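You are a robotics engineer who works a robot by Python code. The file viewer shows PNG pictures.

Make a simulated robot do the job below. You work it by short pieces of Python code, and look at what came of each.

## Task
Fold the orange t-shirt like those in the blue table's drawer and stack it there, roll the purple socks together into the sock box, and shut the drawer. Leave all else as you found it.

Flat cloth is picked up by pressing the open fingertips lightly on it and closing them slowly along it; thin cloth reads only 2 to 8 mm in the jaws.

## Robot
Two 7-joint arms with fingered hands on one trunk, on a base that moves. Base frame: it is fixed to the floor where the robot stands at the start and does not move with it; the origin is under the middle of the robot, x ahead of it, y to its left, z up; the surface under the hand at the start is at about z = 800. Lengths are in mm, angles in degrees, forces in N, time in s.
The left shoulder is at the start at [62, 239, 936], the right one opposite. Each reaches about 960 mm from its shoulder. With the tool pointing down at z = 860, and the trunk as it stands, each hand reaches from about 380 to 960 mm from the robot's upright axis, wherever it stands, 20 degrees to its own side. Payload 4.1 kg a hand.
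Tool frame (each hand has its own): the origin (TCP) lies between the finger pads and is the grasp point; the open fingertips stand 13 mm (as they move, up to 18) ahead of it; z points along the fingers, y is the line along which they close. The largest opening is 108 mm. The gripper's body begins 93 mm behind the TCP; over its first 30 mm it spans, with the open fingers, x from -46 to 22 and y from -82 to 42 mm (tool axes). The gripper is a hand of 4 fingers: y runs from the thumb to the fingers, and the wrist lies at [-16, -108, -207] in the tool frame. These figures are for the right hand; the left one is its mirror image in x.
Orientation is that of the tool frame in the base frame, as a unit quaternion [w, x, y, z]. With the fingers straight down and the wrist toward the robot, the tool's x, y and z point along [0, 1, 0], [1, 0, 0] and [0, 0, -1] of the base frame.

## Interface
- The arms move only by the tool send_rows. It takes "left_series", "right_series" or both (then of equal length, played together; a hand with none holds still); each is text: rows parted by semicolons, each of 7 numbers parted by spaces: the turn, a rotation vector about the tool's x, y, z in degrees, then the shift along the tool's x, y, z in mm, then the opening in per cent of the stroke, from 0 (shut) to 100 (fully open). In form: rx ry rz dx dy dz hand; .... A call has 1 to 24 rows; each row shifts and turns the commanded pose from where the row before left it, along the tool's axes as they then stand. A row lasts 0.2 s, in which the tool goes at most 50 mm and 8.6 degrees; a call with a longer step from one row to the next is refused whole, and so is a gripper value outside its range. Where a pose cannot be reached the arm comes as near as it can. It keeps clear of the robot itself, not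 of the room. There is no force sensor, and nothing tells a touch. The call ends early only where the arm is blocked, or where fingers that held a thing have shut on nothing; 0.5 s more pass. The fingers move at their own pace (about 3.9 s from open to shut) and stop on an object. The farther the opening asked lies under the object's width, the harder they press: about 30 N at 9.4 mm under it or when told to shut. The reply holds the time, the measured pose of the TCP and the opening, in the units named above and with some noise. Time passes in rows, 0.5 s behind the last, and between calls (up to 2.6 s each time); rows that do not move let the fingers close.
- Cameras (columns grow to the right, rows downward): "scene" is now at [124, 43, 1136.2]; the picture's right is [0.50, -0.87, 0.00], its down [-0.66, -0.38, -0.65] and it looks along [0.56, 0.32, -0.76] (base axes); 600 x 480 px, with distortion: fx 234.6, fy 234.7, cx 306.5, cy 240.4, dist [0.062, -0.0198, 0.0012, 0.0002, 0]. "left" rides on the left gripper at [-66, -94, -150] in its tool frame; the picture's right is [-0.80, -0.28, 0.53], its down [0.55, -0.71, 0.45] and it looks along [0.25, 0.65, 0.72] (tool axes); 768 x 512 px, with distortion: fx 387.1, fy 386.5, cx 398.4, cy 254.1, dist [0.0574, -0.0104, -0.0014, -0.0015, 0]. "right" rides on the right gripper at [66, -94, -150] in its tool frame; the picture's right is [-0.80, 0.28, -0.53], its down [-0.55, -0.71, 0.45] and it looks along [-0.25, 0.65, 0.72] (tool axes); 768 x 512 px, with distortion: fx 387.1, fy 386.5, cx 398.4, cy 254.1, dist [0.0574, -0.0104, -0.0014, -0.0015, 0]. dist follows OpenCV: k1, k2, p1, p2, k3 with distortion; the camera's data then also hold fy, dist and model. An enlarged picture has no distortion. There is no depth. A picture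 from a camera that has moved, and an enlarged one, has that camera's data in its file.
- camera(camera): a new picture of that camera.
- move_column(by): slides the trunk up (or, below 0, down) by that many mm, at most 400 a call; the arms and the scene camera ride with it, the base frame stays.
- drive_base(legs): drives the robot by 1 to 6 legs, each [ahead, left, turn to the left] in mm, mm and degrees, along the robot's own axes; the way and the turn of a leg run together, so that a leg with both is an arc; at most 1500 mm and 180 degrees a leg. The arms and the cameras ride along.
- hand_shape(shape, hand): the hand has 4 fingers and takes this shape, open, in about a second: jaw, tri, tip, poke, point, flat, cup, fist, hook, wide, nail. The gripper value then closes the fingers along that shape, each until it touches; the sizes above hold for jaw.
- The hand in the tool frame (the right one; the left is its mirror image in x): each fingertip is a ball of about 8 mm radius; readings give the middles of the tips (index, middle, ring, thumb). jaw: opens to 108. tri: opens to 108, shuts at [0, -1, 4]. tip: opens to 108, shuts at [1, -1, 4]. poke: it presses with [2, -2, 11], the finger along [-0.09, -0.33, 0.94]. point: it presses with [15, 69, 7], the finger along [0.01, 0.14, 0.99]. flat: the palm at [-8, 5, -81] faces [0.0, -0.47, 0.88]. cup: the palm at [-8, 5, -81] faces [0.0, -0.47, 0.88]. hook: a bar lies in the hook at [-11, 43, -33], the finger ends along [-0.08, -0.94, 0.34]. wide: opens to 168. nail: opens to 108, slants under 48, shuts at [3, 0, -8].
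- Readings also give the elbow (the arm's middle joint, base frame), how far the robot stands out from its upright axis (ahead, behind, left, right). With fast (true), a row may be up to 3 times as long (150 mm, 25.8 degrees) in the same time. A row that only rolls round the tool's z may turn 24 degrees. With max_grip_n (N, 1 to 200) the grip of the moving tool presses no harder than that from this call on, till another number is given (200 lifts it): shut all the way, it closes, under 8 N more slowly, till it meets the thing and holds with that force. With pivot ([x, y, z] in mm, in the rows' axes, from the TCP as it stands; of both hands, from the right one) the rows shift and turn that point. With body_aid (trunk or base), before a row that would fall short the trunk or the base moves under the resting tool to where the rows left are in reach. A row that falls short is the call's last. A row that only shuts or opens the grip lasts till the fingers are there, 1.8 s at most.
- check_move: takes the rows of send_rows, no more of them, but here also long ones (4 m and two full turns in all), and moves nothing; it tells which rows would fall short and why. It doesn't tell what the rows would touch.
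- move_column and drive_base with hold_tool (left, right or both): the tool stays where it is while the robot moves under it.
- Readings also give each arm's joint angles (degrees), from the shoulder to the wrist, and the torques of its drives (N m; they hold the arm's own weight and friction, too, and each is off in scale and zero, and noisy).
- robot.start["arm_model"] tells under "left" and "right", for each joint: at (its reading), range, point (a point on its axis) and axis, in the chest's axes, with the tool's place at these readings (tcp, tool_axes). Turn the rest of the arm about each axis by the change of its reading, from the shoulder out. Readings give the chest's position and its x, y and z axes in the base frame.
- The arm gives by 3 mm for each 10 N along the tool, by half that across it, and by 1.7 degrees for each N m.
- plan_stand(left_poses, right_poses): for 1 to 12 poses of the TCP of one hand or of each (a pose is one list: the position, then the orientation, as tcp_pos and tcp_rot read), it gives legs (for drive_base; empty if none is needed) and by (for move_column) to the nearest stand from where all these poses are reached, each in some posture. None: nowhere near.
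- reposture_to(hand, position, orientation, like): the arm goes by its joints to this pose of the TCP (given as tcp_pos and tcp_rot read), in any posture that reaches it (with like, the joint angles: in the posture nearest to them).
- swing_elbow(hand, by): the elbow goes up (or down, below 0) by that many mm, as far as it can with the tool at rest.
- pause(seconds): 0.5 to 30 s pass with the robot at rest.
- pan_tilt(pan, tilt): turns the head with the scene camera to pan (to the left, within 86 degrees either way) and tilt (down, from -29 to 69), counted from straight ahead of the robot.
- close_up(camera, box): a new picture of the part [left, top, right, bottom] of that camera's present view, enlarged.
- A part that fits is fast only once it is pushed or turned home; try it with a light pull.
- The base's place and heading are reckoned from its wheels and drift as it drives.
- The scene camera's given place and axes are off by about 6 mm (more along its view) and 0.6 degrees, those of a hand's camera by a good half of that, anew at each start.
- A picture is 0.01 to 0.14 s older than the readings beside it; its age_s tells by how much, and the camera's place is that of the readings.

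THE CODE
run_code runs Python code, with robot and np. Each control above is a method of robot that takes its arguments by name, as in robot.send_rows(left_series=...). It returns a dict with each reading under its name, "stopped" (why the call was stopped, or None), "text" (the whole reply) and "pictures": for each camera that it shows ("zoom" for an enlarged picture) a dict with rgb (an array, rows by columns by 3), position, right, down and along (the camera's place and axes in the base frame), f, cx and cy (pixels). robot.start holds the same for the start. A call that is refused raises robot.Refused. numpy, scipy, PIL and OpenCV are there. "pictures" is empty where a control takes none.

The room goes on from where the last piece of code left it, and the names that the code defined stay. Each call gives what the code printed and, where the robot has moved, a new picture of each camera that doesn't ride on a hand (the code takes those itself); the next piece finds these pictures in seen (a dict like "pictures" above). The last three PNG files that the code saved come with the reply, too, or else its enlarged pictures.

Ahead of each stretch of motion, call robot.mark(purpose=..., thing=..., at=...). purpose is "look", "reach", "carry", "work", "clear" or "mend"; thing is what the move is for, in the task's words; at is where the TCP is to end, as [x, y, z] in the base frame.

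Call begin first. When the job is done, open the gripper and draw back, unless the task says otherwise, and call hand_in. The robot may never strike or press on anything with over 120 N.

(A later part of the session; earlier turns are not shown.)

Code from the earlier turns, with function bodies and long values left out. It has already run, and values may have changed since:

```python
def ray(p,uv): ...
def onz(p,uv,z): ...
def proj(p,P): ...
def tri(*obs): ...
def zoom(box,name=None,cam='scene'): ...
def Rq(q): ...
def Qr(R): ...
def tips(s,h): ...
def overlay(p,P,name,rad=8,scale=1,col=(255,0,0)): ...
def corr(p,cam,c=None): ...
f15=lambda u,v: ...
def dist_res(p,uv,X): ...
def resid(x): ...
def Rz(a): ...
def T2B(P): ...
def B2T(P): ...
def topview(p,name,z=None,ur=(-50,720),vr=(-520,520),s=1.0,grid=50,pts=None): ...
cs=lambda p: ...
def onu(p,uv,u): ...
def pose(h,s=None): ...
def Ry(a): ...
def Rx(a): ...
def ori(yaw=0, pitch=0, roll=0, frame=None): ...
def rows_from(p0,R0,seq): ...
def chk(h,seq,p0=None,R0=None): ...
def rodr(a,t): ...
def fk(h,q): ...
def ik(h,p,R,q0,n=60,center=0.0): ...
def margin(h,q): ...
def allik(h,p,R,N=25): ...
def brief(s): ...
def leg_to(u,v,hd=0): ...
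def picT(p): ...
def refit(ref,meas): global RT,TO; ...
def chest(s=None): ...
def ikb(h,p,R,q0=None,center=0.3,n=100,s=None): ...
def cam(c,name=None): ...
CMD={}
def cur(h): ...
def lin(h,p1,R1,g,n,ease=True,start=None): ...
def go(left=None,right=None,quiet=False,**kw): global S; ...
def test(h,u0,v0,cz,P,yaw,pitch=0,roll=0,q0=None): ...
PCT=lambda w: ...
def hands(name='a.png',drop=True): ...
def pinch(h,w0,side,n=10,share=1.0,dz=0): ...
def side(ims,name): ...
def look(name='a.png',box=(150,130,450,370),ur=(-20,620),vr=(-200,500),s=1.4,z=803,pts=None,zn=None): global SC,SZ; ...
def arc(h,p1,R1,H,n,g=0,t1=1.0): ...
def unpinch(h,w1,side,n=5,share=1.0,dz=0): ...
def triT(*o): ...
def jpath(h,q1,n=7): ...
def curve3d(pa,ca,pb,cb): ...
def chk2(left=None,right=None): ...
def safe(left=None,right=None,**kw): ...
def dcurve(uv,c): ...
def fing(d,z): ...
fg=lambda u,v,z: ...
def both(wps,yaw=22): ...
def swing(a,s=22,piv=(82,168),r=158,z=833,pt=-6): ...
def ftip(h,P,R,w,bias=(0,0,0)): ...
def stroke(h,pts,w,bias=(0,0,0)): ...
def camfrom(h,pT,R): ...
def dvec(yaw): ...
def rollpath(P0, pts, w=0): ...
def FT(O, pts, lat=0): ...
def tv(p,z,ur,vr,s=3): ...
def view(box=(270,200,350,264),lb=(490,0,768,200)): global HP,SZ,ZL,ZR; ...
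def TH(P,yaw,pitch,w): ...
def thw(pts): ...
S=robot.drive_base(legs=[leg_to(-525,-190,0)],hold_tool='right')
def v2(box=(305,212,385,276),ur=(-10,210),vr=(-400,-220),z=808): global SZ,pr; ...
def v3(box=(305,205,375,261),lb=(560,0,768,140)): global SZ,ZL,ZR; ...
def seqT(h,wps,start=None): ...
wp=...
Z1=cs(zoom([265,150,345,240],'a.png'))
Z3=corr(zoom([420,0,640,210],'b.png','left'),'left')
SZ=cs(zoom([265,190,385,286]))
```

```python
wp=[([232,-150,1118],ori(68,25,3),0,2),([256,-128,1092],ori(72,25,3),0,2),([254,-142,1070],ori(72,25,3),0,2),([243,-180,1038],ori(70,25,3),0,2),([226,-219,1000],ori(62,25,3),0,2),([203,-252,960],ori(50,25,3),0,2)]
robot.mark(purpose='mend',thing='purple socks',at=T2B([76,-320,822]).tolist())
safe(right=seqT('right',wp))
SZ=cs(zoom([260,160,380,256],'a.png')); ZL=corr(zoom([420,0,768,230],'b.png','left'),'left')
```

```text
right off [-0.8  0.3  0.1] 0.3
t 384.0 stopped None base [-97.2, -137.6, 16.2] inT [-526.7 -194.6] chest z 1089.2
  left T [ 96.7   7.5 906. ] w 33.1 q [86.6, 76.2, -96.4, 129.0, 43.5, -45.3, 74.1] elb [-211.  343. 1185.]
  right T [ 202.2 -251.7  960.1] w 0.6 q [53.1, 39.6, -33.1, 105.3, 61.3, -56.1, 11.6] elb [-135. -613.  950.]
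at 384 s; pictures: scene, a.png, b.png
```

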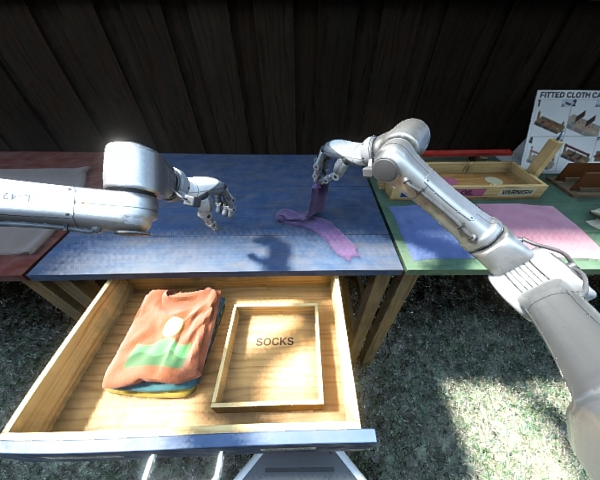

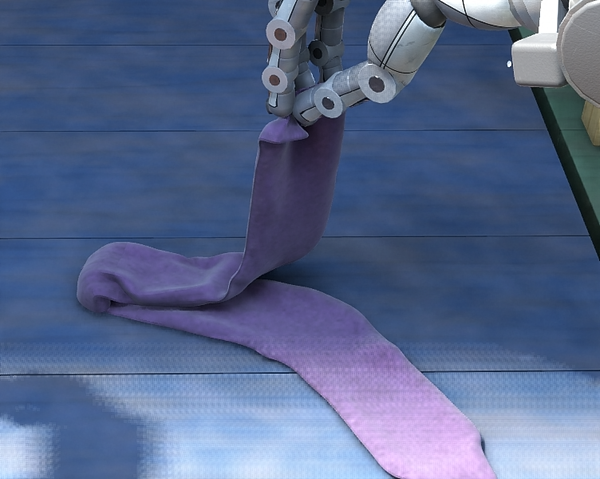

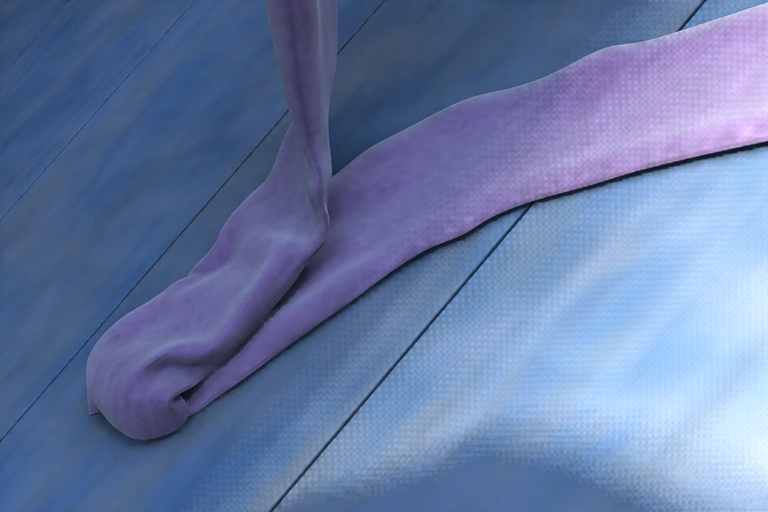

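```python
wp=[([168,-270,921],ori(40,25,3),0,2),([131,-290,881],ori(34,26,3),0,2),([100,-306,847],ori(31,27,3),0,2),([76,-320,824],ori(30,28,3),0,2)]
safe(right=seqT('right',wp))
SZ=cs(zoom([270,190,390,286],'a.png')); ZL=corr(zoom([420,0,768,230],'b.png','left'),'left'); ZR=cam('right')
side([tv(p,806,(0,300),(-400,-80),2.2) for p in (SZ,ZR)],'c.png'); print(B2T(tips(S,'right')))
```

```text
right off [-0.9  0.8  0.2] 0.1
t 386.4 stopped None base [-97.2, -137.6, 16.2] inT [-526.7 -194.6] chest z 1089.2
  left T [ 96.6   7.5 906. ] w 33.1 q [86.6, 76.1, -96.4, 128.8, 43.6, -45.3, 74.1] elb [-210.  342. 1185.]
  right T [  75.1 -319.2  824.2] w 0.3 q [19.2, 38.1, -32.7, 129.3, 17.7, -56.2, 33.4] elb [-304. -646.  807.]
[[  78.  -305.6  823.9]
 [  87.3 -323.4  824. ]
 [  91.  -341.2  822.5]
 [  71.8 -318.7  822.2]]
at 386 s; pictures: scene, a.png, b.png, c.png
```

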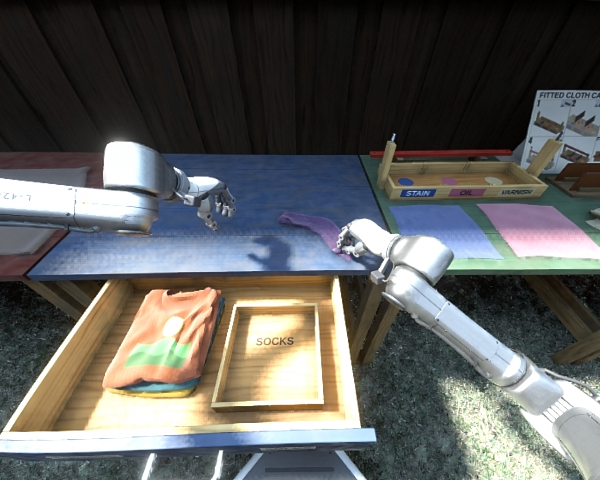

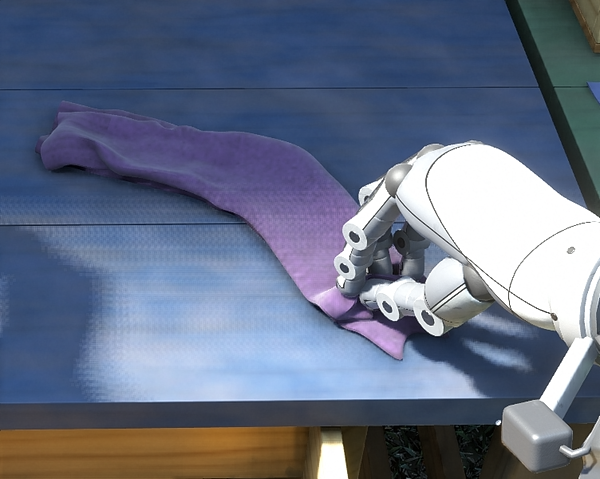

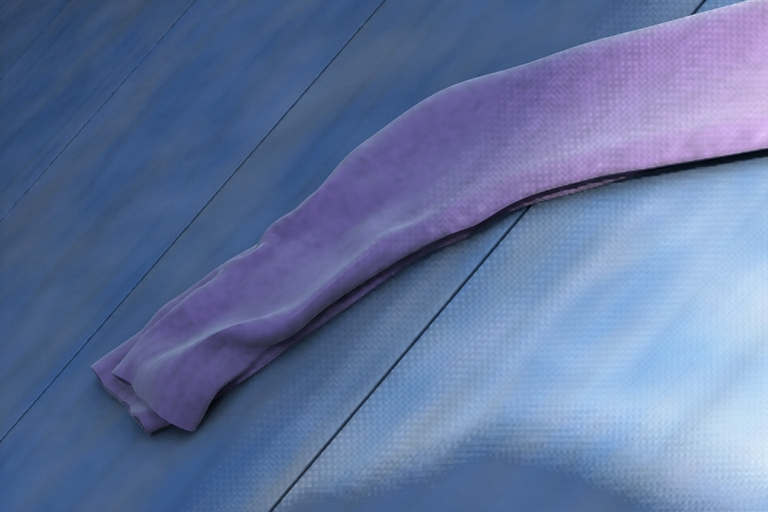

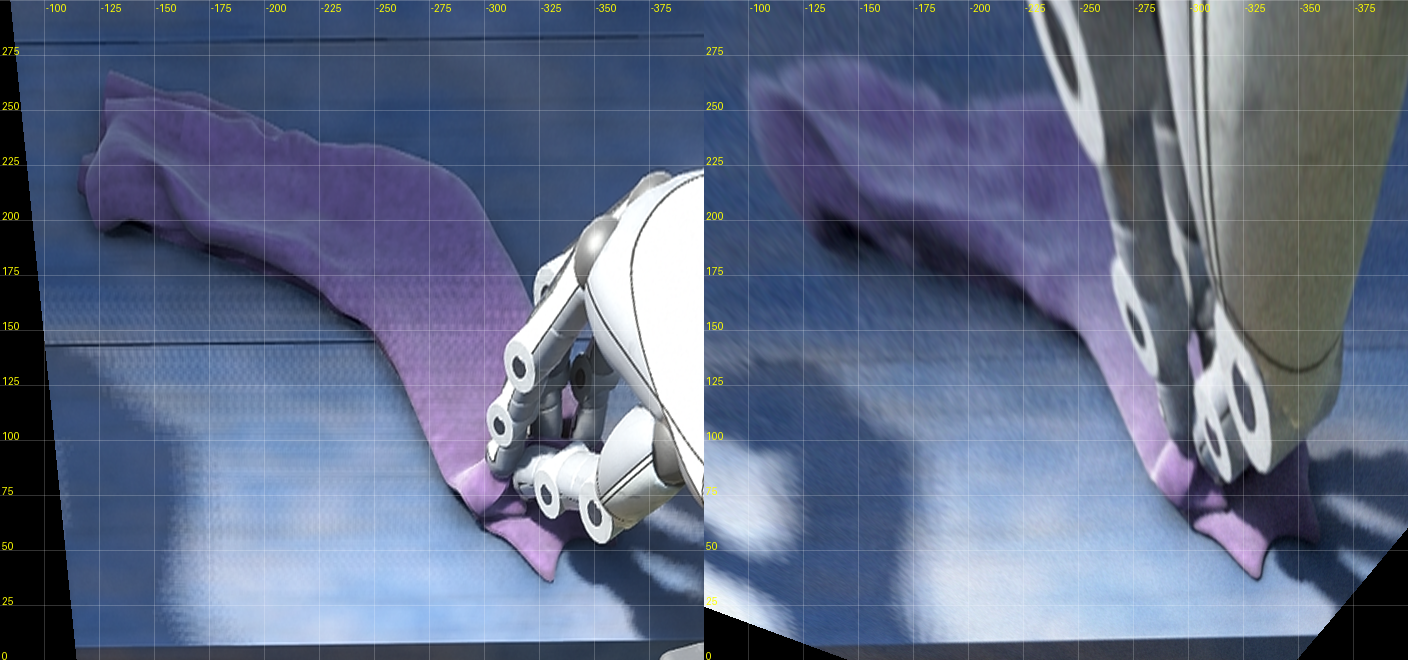

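```python
O=(117.1,-295.4)
wp=FT(O,[(38,825,66,819,31,3),(33,826,84,820,31,4),(16,830,79,830,31,3),(0,826,62,828,31,2)])
for q in wp: print(np.round(q[0],1),round(q[2],1),np.degrees(np.arccos(-q[1][2,2])).round())
robot.mark(purpose='reach',thing='purple socks',at=T2B([91,-311,813]).tolist())
safe(right=seqT('right',wp))
SZ=cs(zoom([310,215,380,271],'a.png')); ZR=corr(zoom([230,230,510,480],None,'right'),'right')
t=B2T(tips(S,'right')); print(t); t2=t.copy(); t2[:,2]=808
overlay(ZR,T2B(t2),'b.png',rad=8,col=(0,255,0))
```

```text
[  71.8 -322.9  825.6] 12.6 16.0
[  66.6 -326.   826.7] 35.4 9.0
[  76.4 -320.1  833.7] 47.0 3.0
[  90.6 -311.5  830.7] 46.0 3.0
  right off [-0.4  0.9  0.2] 0.5
t 390.1 stopped None base [-97.2, -137.6, 16.2] inT [-526.7 -194.6] chest z 1089.1
  left T [ 96.8   7.6 905.8] w 33.1 q [86.6, 76.2, -96.4, 128.9, 43.5, -45.3, 74.1] elb [-211.  343. 1185.]
  right T [  90.3 -310.6  830.9] w 45.8 q [41.7, 40.7, -38.0, 121.0, 45.6, -82.5, 36.0] elb [-185. -634.  895.]
[[ 112.3 -287.3  827.2]
 [ 122.4 -303.5  826. ]
 [ 130.8 -318.   828.1]
 [  64.5 -329.2  828.4]]
at 390 s; pictures: scene, a.png, b.png
```

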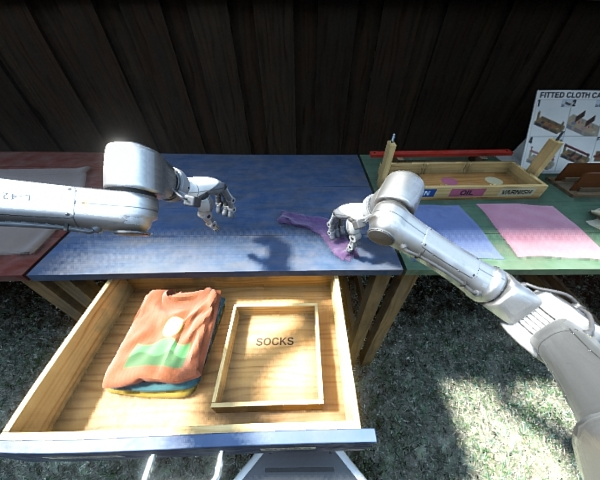

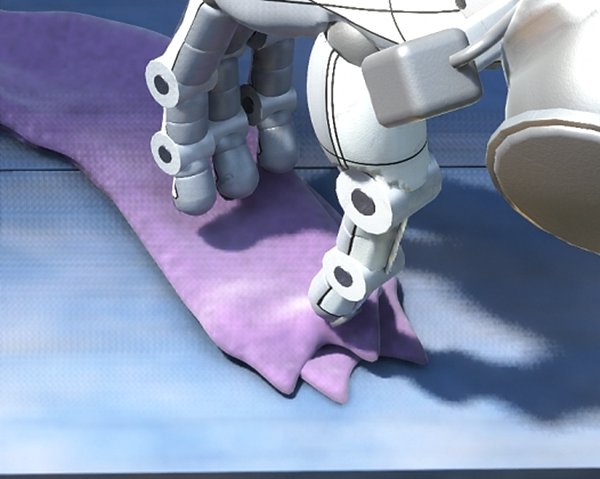

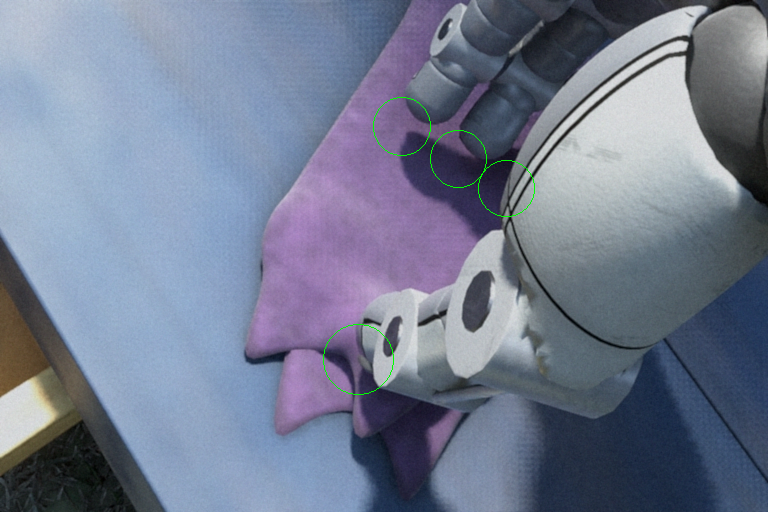

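```python
wp=FT(O,[(0,815,61,815,31,2),(0,809.5,61,808.5,31,2),(0,809.5,61,808.5,31,1),(23,810,39,809.5,31,10),(23,810,39,809.5,31,2)])
for q in wp: print(np.round(q[0],1),round(q[2],1),np.degrees(np.arccos(-q[1][2,2])).round())
safe(right=seqT('right',wp),max_grip_n=22)
SZ=cs(zoom([310,215,380,271],'a.png')); ZR=corr(zoom([230,230,510,480],'b.png','right'),'right')
print(B2T(tips(S,'right')))
```

```text
[  91.  -311.3  818.7] 45.0 3.0
[  90.9 -311.4  812.7] 45.0 4.0
[  90.9 -311.4  812.7] 45.0 4.0
[  90.2 -311.8  813.4] 0.0 8.0
[  90.2 -311.8  813.4] 0.0 8.0
  right off [-0.5 -0.1  3.7] 0.1
t 393.9 stopped None base [-97.2, -137.6, 16.2] inT [-526.7 -194.6] chest z 1089.2
  left T [ 96.5   7.6 906.1] w 33.1 q [86.6, 76.1, -96.4, 128.8, 43.6, -45.3, 74.1] elb [-210.  342. 1185.]
  right T [  89.7 -311.9  817.1] w 0.0 q [35.4, 40.8, -37.6, 123.3, 37.3, -74.5, 34.8] elb [-215. -643.  868.]
[[  87.8 -302.6  813.1]
 [  97.  -314.6  811.2]
 [ 103.9 -334.7  816. ]
 [  78.6 -317.6  811.4]]
at 394 s; pictures: scene, a.png, b.png
```

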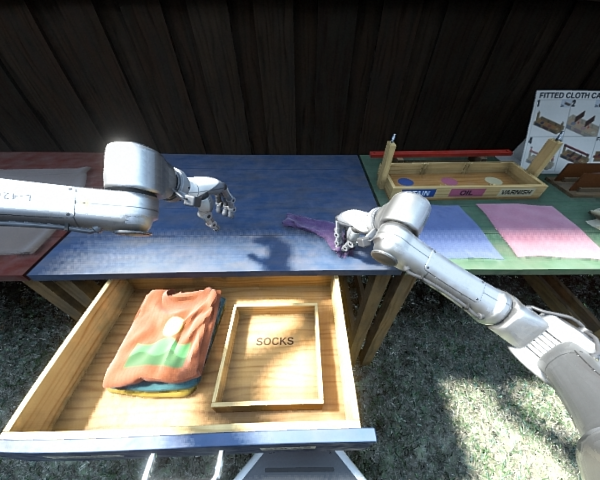

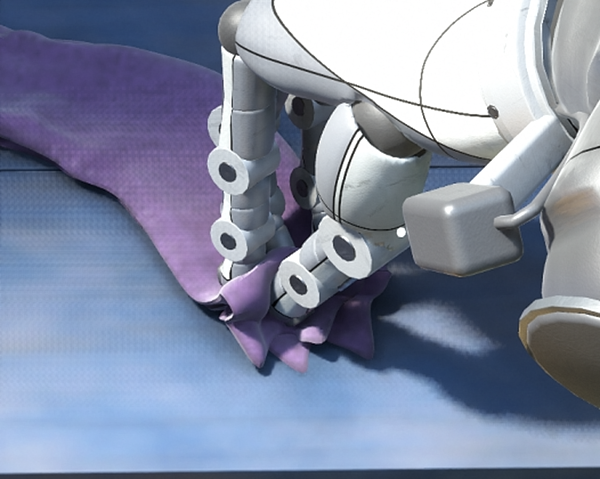

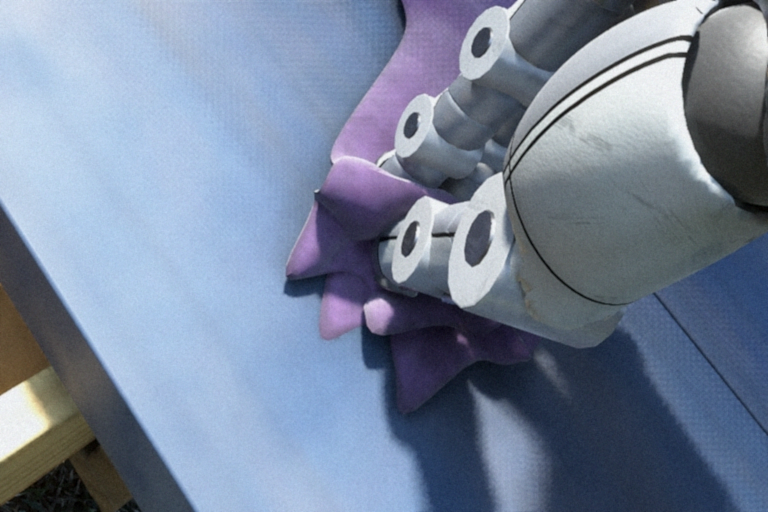

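```python
wp=[([90,-312,826],ori(31,8,3),0,2),([94,-310,855],ori(31,12,3),0,2),([100,-310,900],ori(32,18,3),0,2)]
robot.mark(purpose='work',thing='purple socks',at=T2B([199,-261,834]).tolist())
safe(right=seqT('right',wp))
SZ=cs(zoom([290,185,390,265],'a.png')); ZR=cam('right','b.png'); ZL=corr(zoom([520,0,768,165],'c.png','left'),'left')
```

```text
right off [-0.3  0.5  0.4] 0.2
t 395.6 stopped None base [-97.2, -137.6, 16.2] inT [-526.7 -194.6] chest z 1089.1
  left T [ 96.8   7.6 905.9] w 33.1 q [86.6, 76.2, -96.4, 128.9, 43.6, -45.3, 74.1] elb [-211.  343. 1185.]
  right T [  99.7 -309.5  900.4] w 0.0 q [37.2, 42.4, -31.7, 128.4, 37.4, -72.5, 36.1] elb [-207. -651.  884.]
at 396 s; pictures: scene, a.png, b.png, c.png
```

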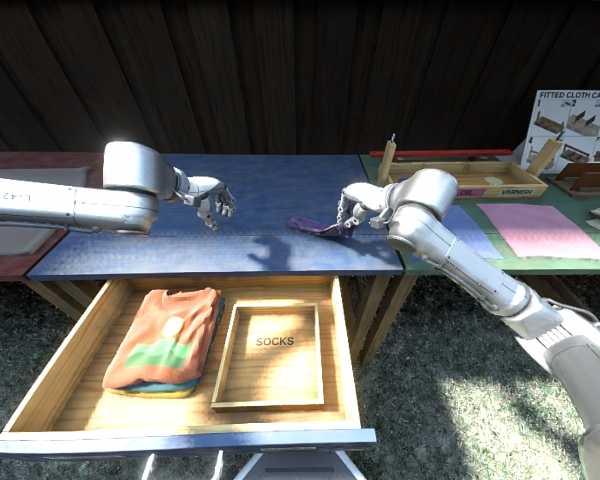

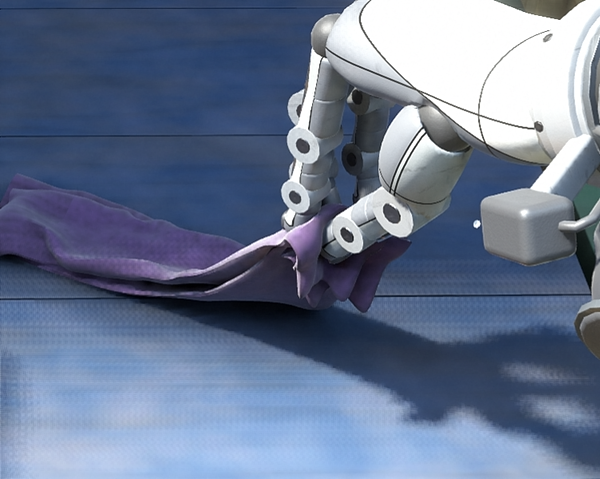

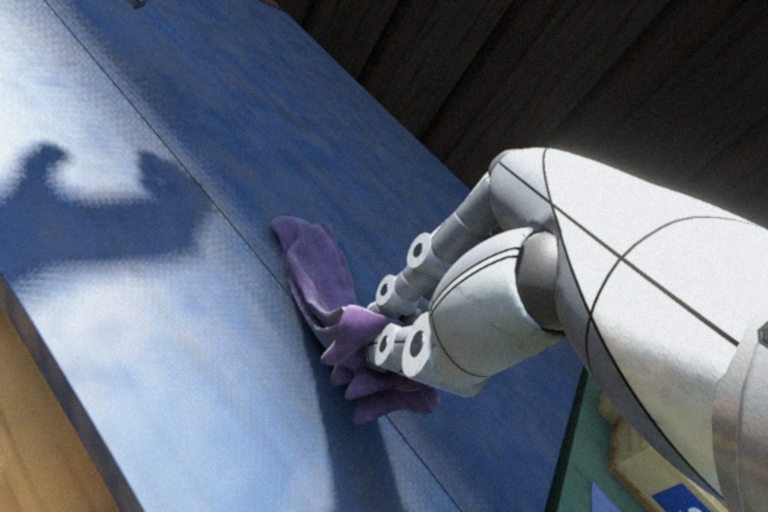

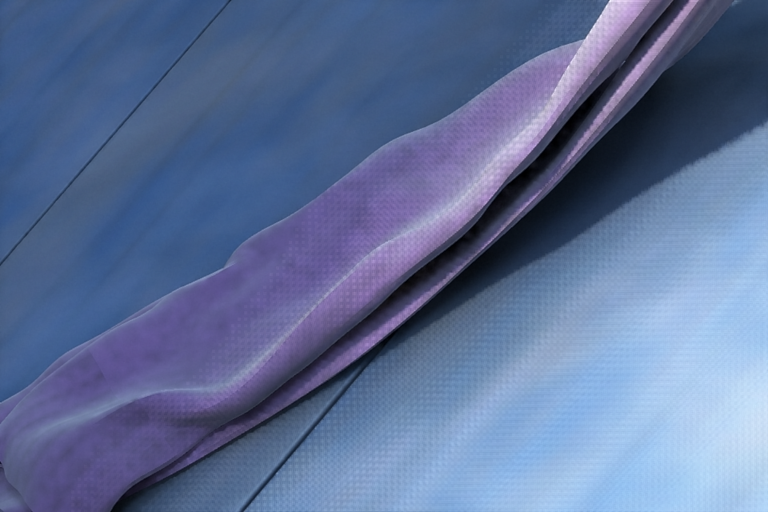

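```python
wp=[([108,-312,950],ori(34,20,3),0,2),([112,-322,1010],ori(38,22,3),0,2),([112,-340,1060],ori(43,22,3),0,2),([110,-356,1088],ori(48,22,3),0,2)]
safe(right=seqT('right',wp))
SZ=cs(zoom([290,110,430,270],'a.png')); ZR=cam('right','b.png'); ZL=cam('left','c.png')
```

```text
right off [-0.4 -0.3  0.4] 0.4
t 398.1 stopped None base [-97.2, -137.6, 16.2] inT [-526.7 -194.6] chest z 1089.1
  left T [ 96.9   7.4 905.8] w 33.1 q [86.6, 76.2, -96.4, 128.9, 43.5, -45.3, 74.1] elb [-211.  343. 1185.]
  right T [ 109.6 -356.3 1088.4] w 0.0 q [53.3, 54.4, -15.2, 120.5, 77.8, -72.8, 18.4] elb [-172. -693. 1011.]
at 399 s; pictures: scene, a.png, b.png, c.png
```

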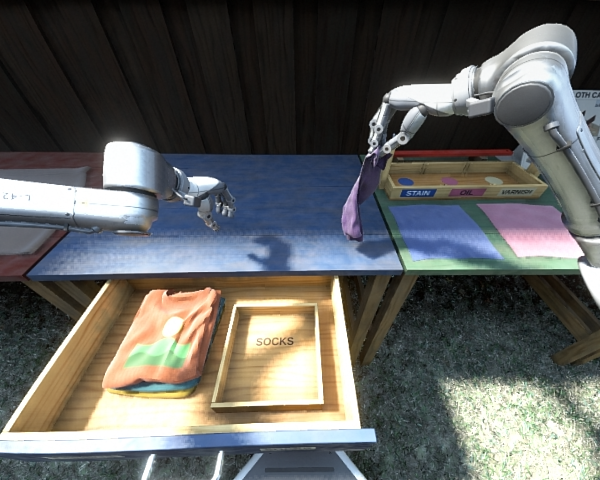

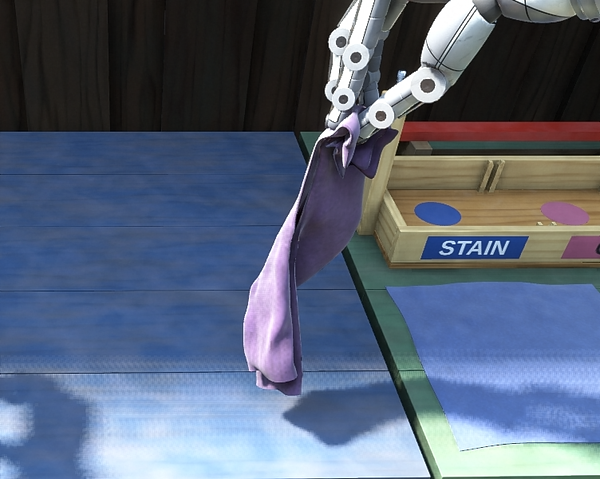

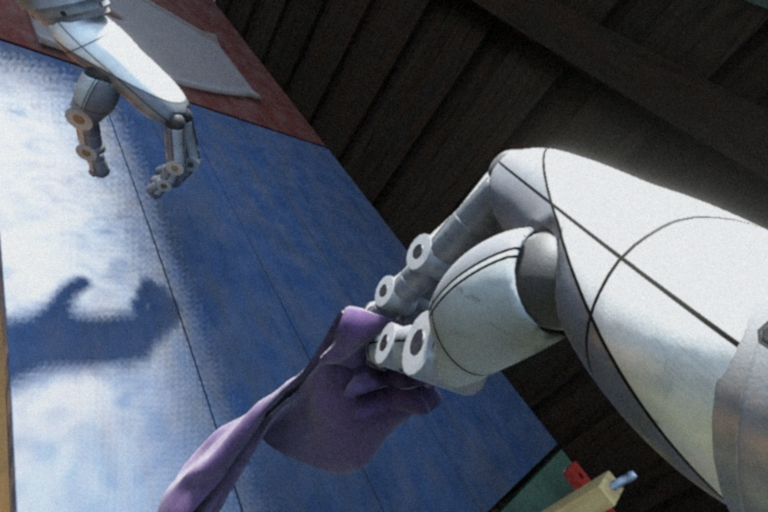

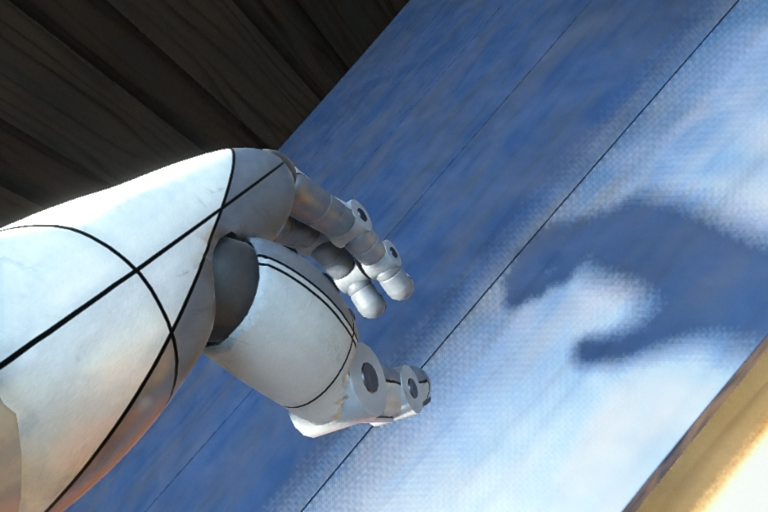

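```python
for z in (820,835,850): print(z,B2T(onz(SZ,np.array([[256,385],[301,394],[245,340.]]),z)).round())
Z1=cs(zoom([330,185,380,250],'a.png')); Z2=corr(zoom([130,330,450,512],'b.png','right'),'right')
```

```text
820 [[ 112. -323.  820.]
 [  99. -365.  820.]
 [ 178. -320.  820.]]
835 [[  96. -320.  835.]
 [  85. -360.  835.]
 [ 161. -317.  835.]]
850 [[  81. -316.  850.]
 [  70. -355.  850.]
 [ 144. -313.  850.]]
at 401 s; pictures: a.png, b.png
```

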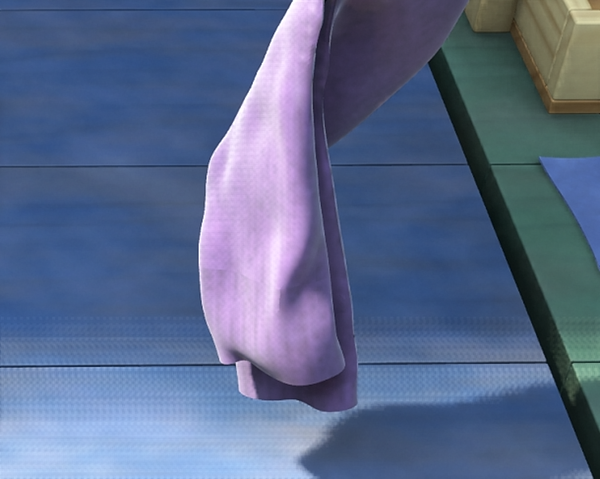

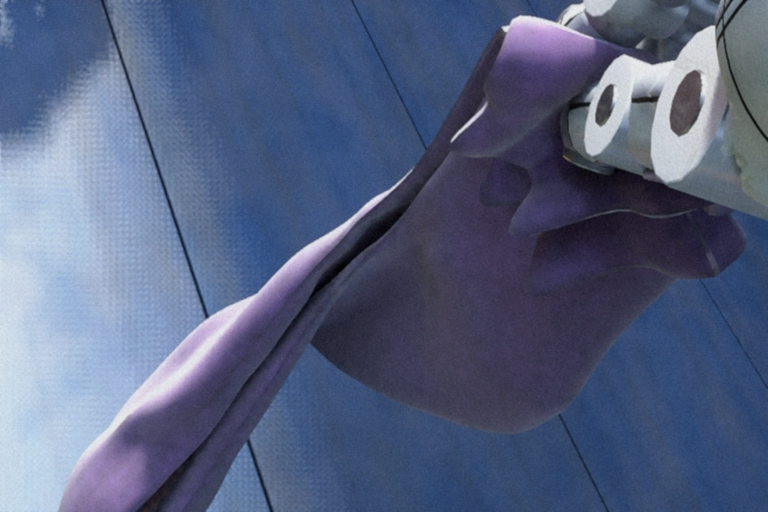

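```python
wp=[([106,-374,1087],ori(36,22,3),0,3),([104,-384,1083],ori(25,22,3),0,4),([110,-366,1064],ori(25,22,3),0,2),([123,-330,1034],ori(30,22,3),0,2),([143,-297,1001],ori(42,21,3),0,2),([166,-268,966],ori(56,20,3),0,2),([184,-243,932],ori(70,18,3),0,2)]
safe(right=seqT('right',wp))
SZ=cs(zoom([280,170,400,266],'a.png')); ZR=cam('right','b.png'); ZL=cam('left','c.png')
```

```text
right off [-0.2 -0.1 -0.1] 0.1
t 405.5 stopped None base [-97.2, -137.7, 16.2] inT [-526.7 -194.7] chest z 1089.1
  left T [ 96.4   7.4 906.2] w 33.1 q [86.6, 76.3, -96.4, 129.1, 43.5, -45.4, 74.2] elb [-211.  343. 1185.]
  right T [ 183.8 -243.1  931.9] w 0.0 q [58.4, 38.8, -33.7, 94.8, 86.4, -64.2, -15.7] elb [-115. -599.  976.]
at 406 s; pictures: scene, a.png, b.png, c.png
```

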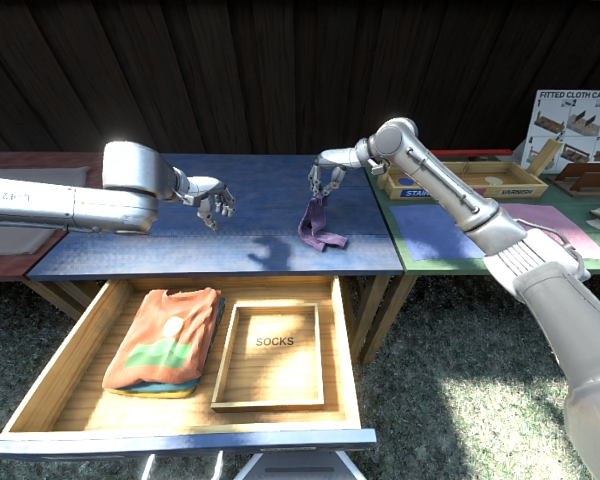

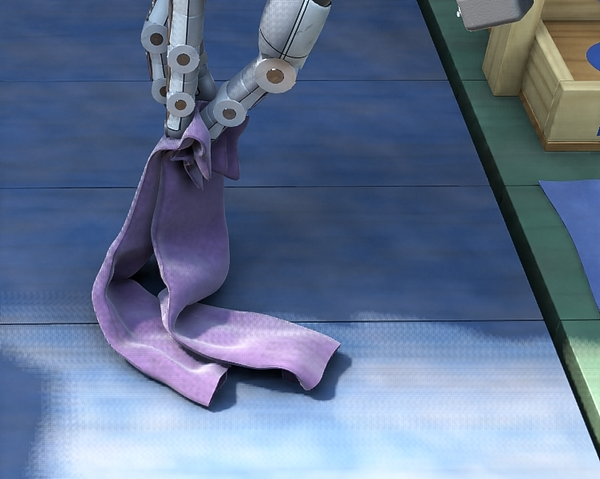

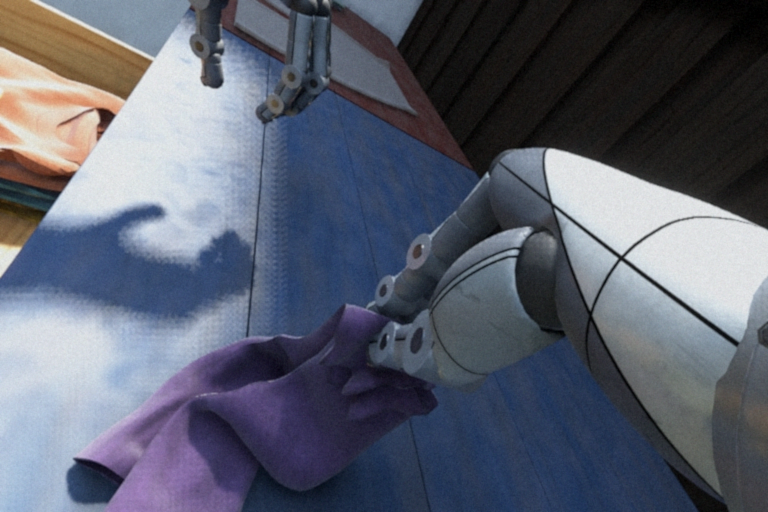

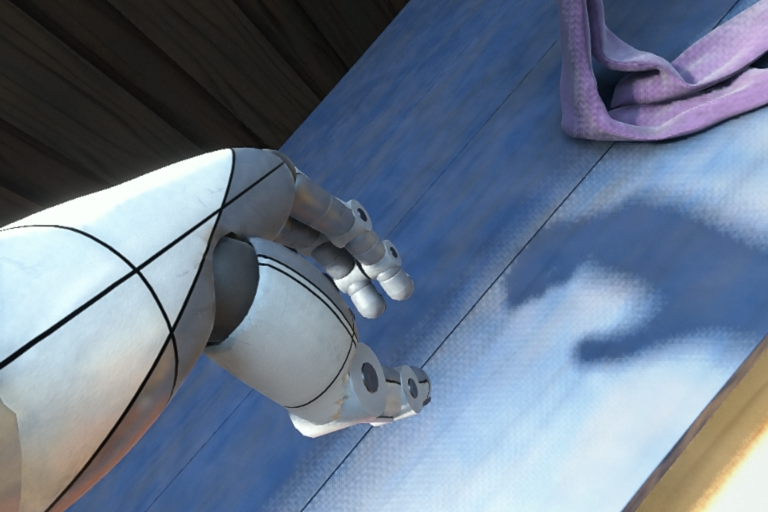

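```python
ZL=corr(zoom([530,0,768,160],'a.png','left'),'left')
side([tv(p,808,(30,280),(-380,-150),2.6) for p in (SZ,ZL,ZR)],'c.png')
```

```text
at 406 s; pictures: a.png, c.png
```

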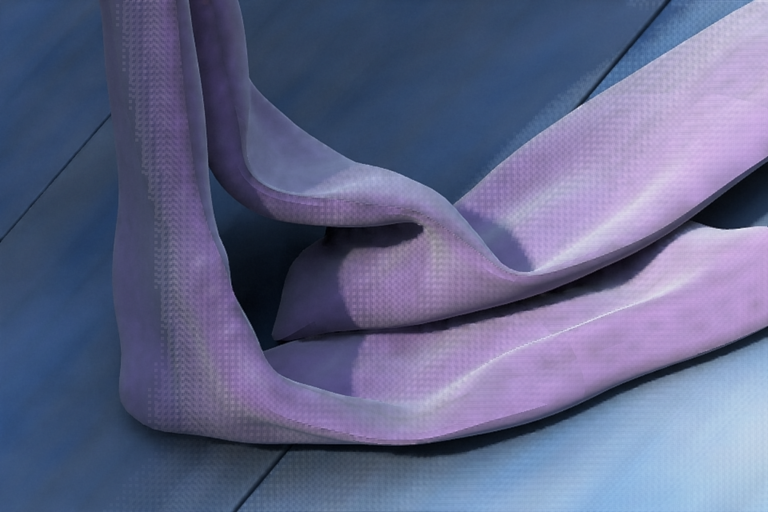

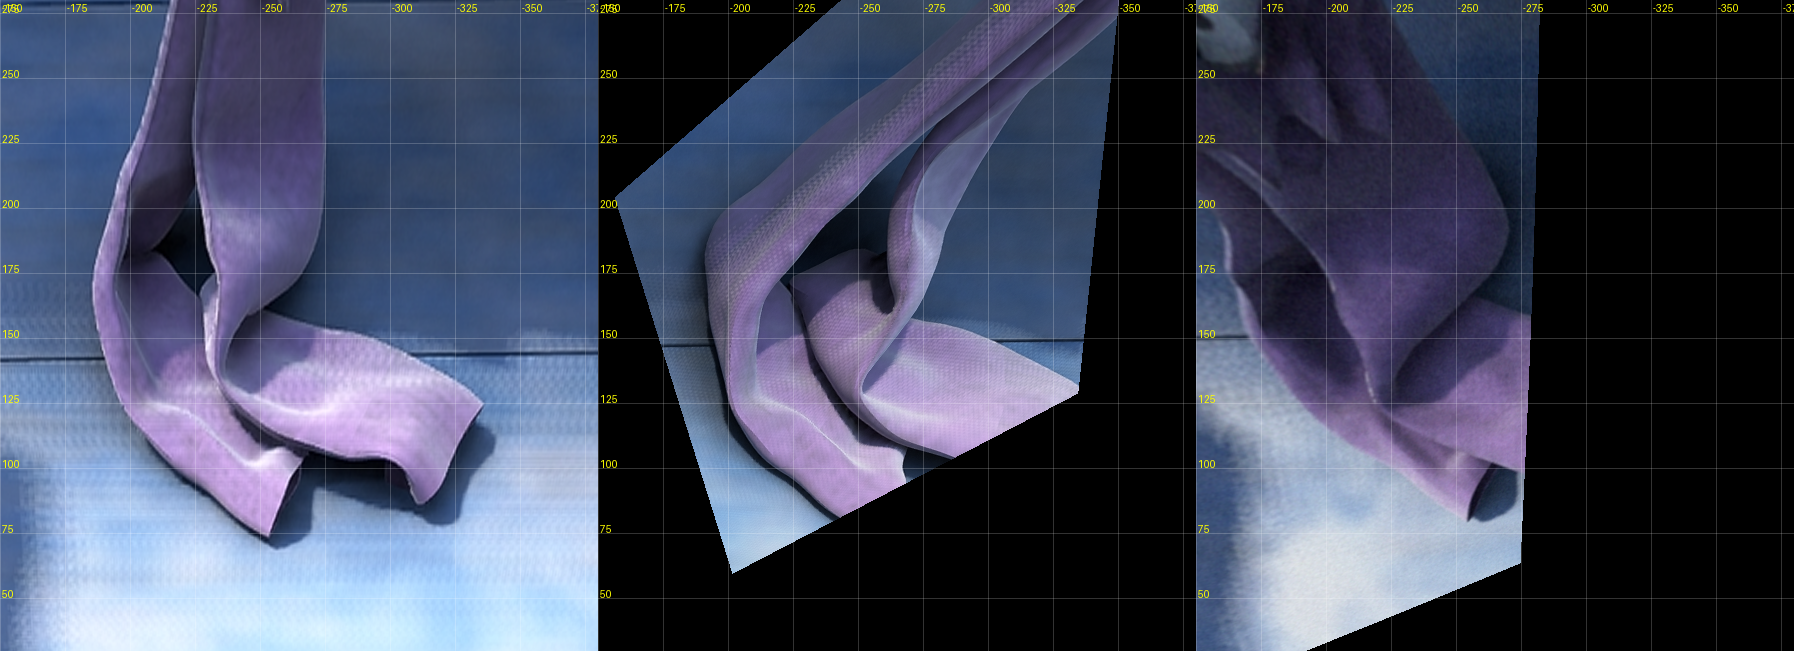

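```python
wp=[([202,-210,925],ori(76,18,3),0,2),([220,-168,912],ori(81,16,3),0,2),([232,-125,897],ori(84,14,3),0,3)]
safe(right=seqT('right',wp))
SZ=cs(zoom([250,165,370,261],'a.png')); ZR=cam('right'); ZL=corr(zoom([380,0,768,260],'b.png','left'),'left')
side([tv(p,808,(30,290),(-360,-80),2.4) for p in (SZ,ZL)],'c.png')
```

```text
right off [ 0.2  0.6 -0.1] 0.1
t 407.6 stopped None base [-97.2, -137.6, 16.2] inT [-526.7 -194.6] chest z 1089.1
  left T [ 96.8   7.7 905.9] w 33.1 q [86.6, 76.2, -96.3, 129.1, 43.5, -45.5, 74.2] elb [-211.  343. 1185.]
  right T [ 232.2 -124.4  896.9] w 0.0 q [73.1, 18.9, -38.0, 59.5, 92.7, -70.7, -40.3] elb [ -62. -447. 1018.]
at 408 s; pictures: scene, a.png, b.png, c.png
```

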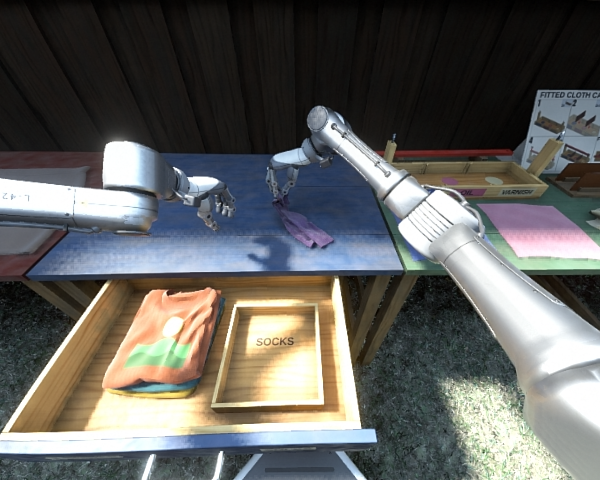

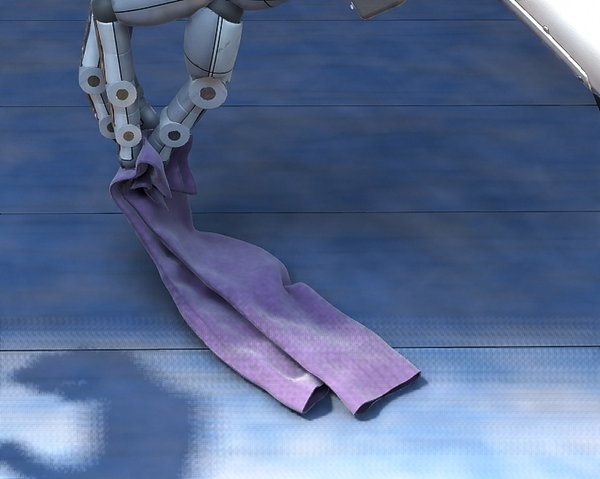

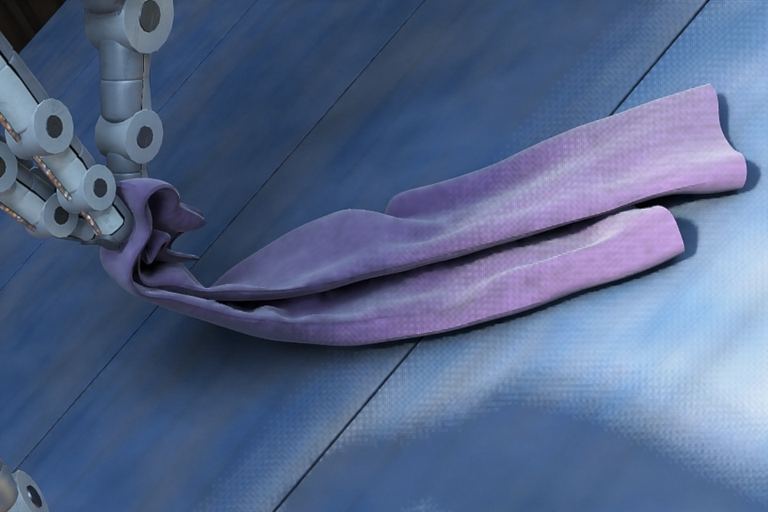

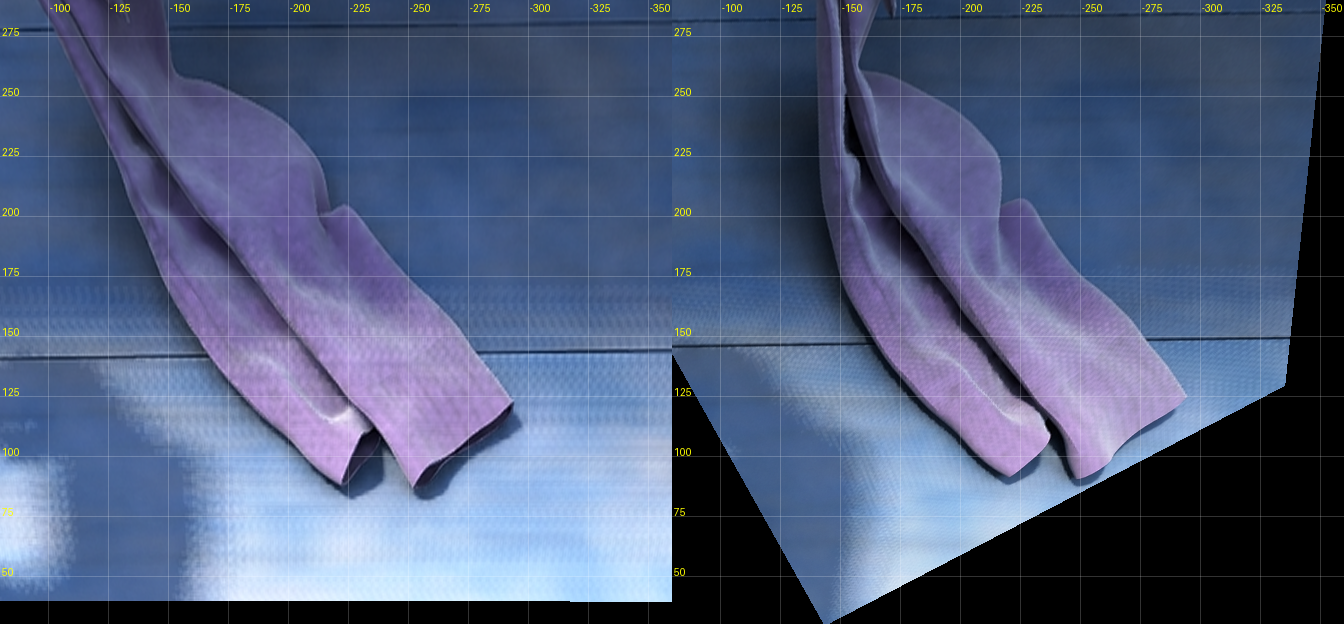

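```python
robot.mark(purpose='work',thing='purple socks',at=T2B([277,-70,897]).tolist())
safe(right=seqT('right',[([230,-126,880],ori(72,14,3),0,2)]))
S=robot.drive_base(legs=[leg_to(-480,-140,0)]); CMD.clear(); brief(S)
SZ=cs(zoom([250,170,360,258],'a.png')); ZR=cam('right'); ZL=corr(zoom([380,0,768,260],'b.png','left'),'left')
side([tv(p,808,(80,340),(-300,-20),2.4) for p in (SZ,ZL)],'c.png'); print(B2T(tips(S,'right')))
```

```text
right off [-0.   0.8  0. ] 0.4
t 408.6 stopped None base [-97.2, -137.6, 16.2] inT [-526.7 -194.6] chest z 1089.2
  left T [ 96.8   8.2 905.7] w 33.1 q [86.6, 76.3, -96.4, 129.1, 43.5, -45.4, 74.2] elb [-211.  343. 1185.]
  right T [ 230.  -125.2  880. ] w 0.0 q [67.4, 22.0, -41.3, 72.6, 81.8, -61.8, -21.6] elb [ -73. -477.  986.]
t 410.2 stopped None base [-66.0, -68.3, 16.6] inT [-477.2 -137. ] chest z 1089.2
  left T [142.9  64.8 906.4] w 33.1 q [86.6, 76.3, -96.3, 129.1, 43.5, -45.4, 74.2] elb [-165.  399. 1185.]
  right T [277.  -68.3 880.6] w 0.0 q [67.4, 22.1, -41.3, 72.6, 81.8, -61.9, -21.8] elb [ -25. -420.  986.]
[[267.5 -62.7 878.3]
 [284.5 -64.9 875.2]
 [302.7 -76.2 879.5]
 [274.2 -77.6 873.8]]
at 410 s; pictures: scene, a.png, b.png, c.png
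```

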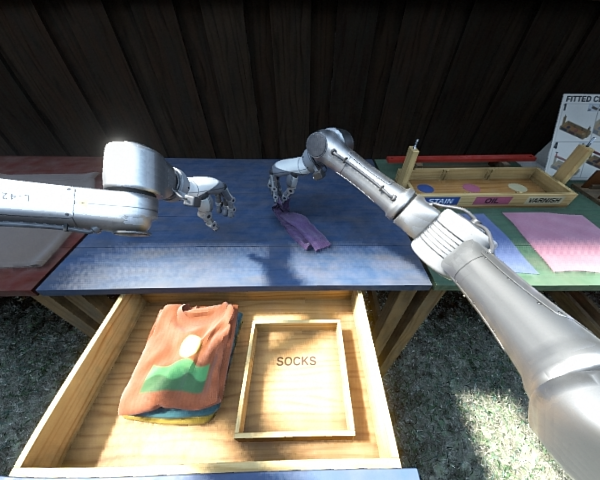

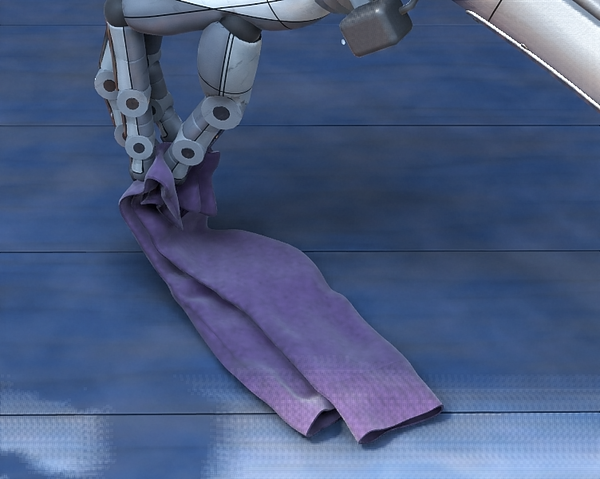

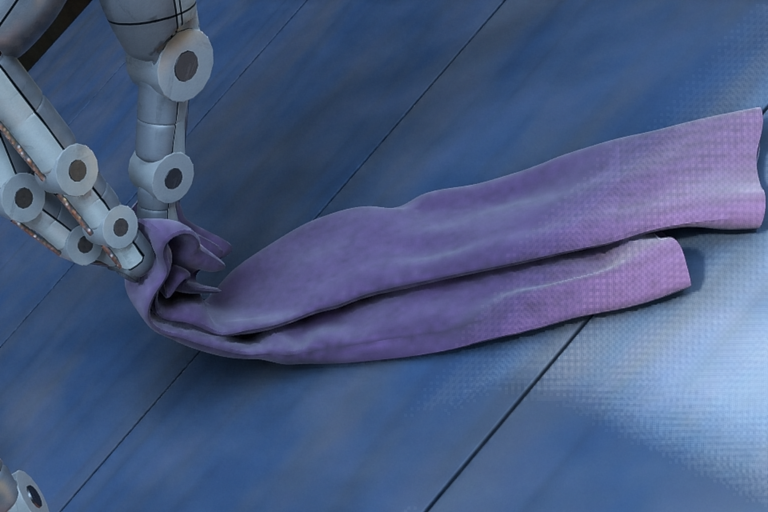

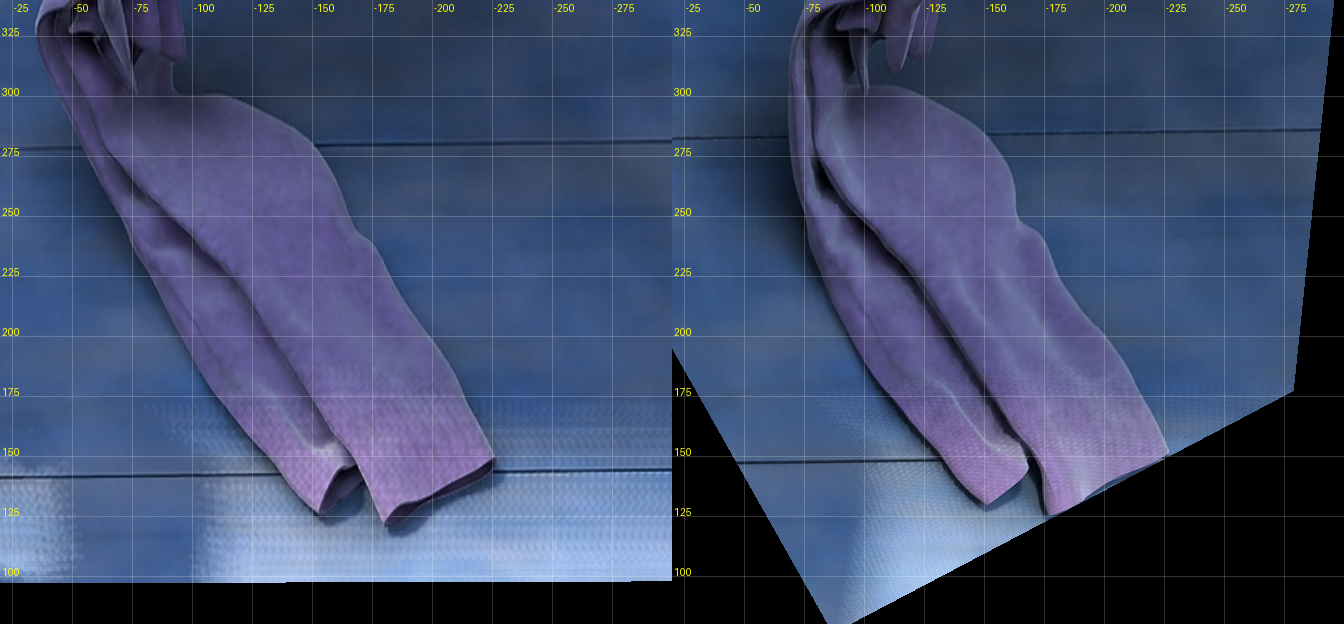

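```python
wp=[([279,-64,868],ori(69,22,3),0,1),([279,-64,858],ori(66,30,3),0,1),([277,-66,852],ori(64,38,3),0,1),([273,-71,848],ori(62,45,3),0,1),([267,-80,843],ori(59,46,3),0,2),([260,-90,836],ori(57,46,3),0,2)]
robot.mark(purpose='work',thing='purple socks',at=T2B(wp[-1][0]).tolist())
safe(right=seqT('right',wp))
def v4(box=(260,185,340,249),lb=(400,20,700,220)):
    global SZ,ZL,ZR
    SZ=cs(zoom(list(box),'a.png')); ZL=corr(zoom(list(lb),'b.png','left'),'left'); ZR=corr(zoom([220,250,580,490],'c.png','right'),'right'); print(B2T(tips(S,'right')))
v4()
```

```text
right off [-0.1 -0.4 -0.6] 0.3
t 412.7 stopped None base [-66.0, -68.4, 16.6] inT [-477.2 -137.1] chest z 1089.2
  left T [143.2  65.3 905.8] w 33.1 q [86.6, 76.2, -96.4, 129.0, 43.5, -45.3, 74.1] elb [-165.  399. 1185.]
  right T [259.9 -90.4 835.4] w 0.0 q [38.5, 20.6, -31.3, 93.4, 62.8, -31.1, -18.1] elb [-135. -465.  826.]
[[ 253.   -81.6  834.7]
 [ 269.3  -87.5  834.7]
 [ 282.5 -105.1  834.4]
 [ 255.8  -93.3  825. ]]
at 413 s; pictures: scene, a.png, b.png, c.png
```

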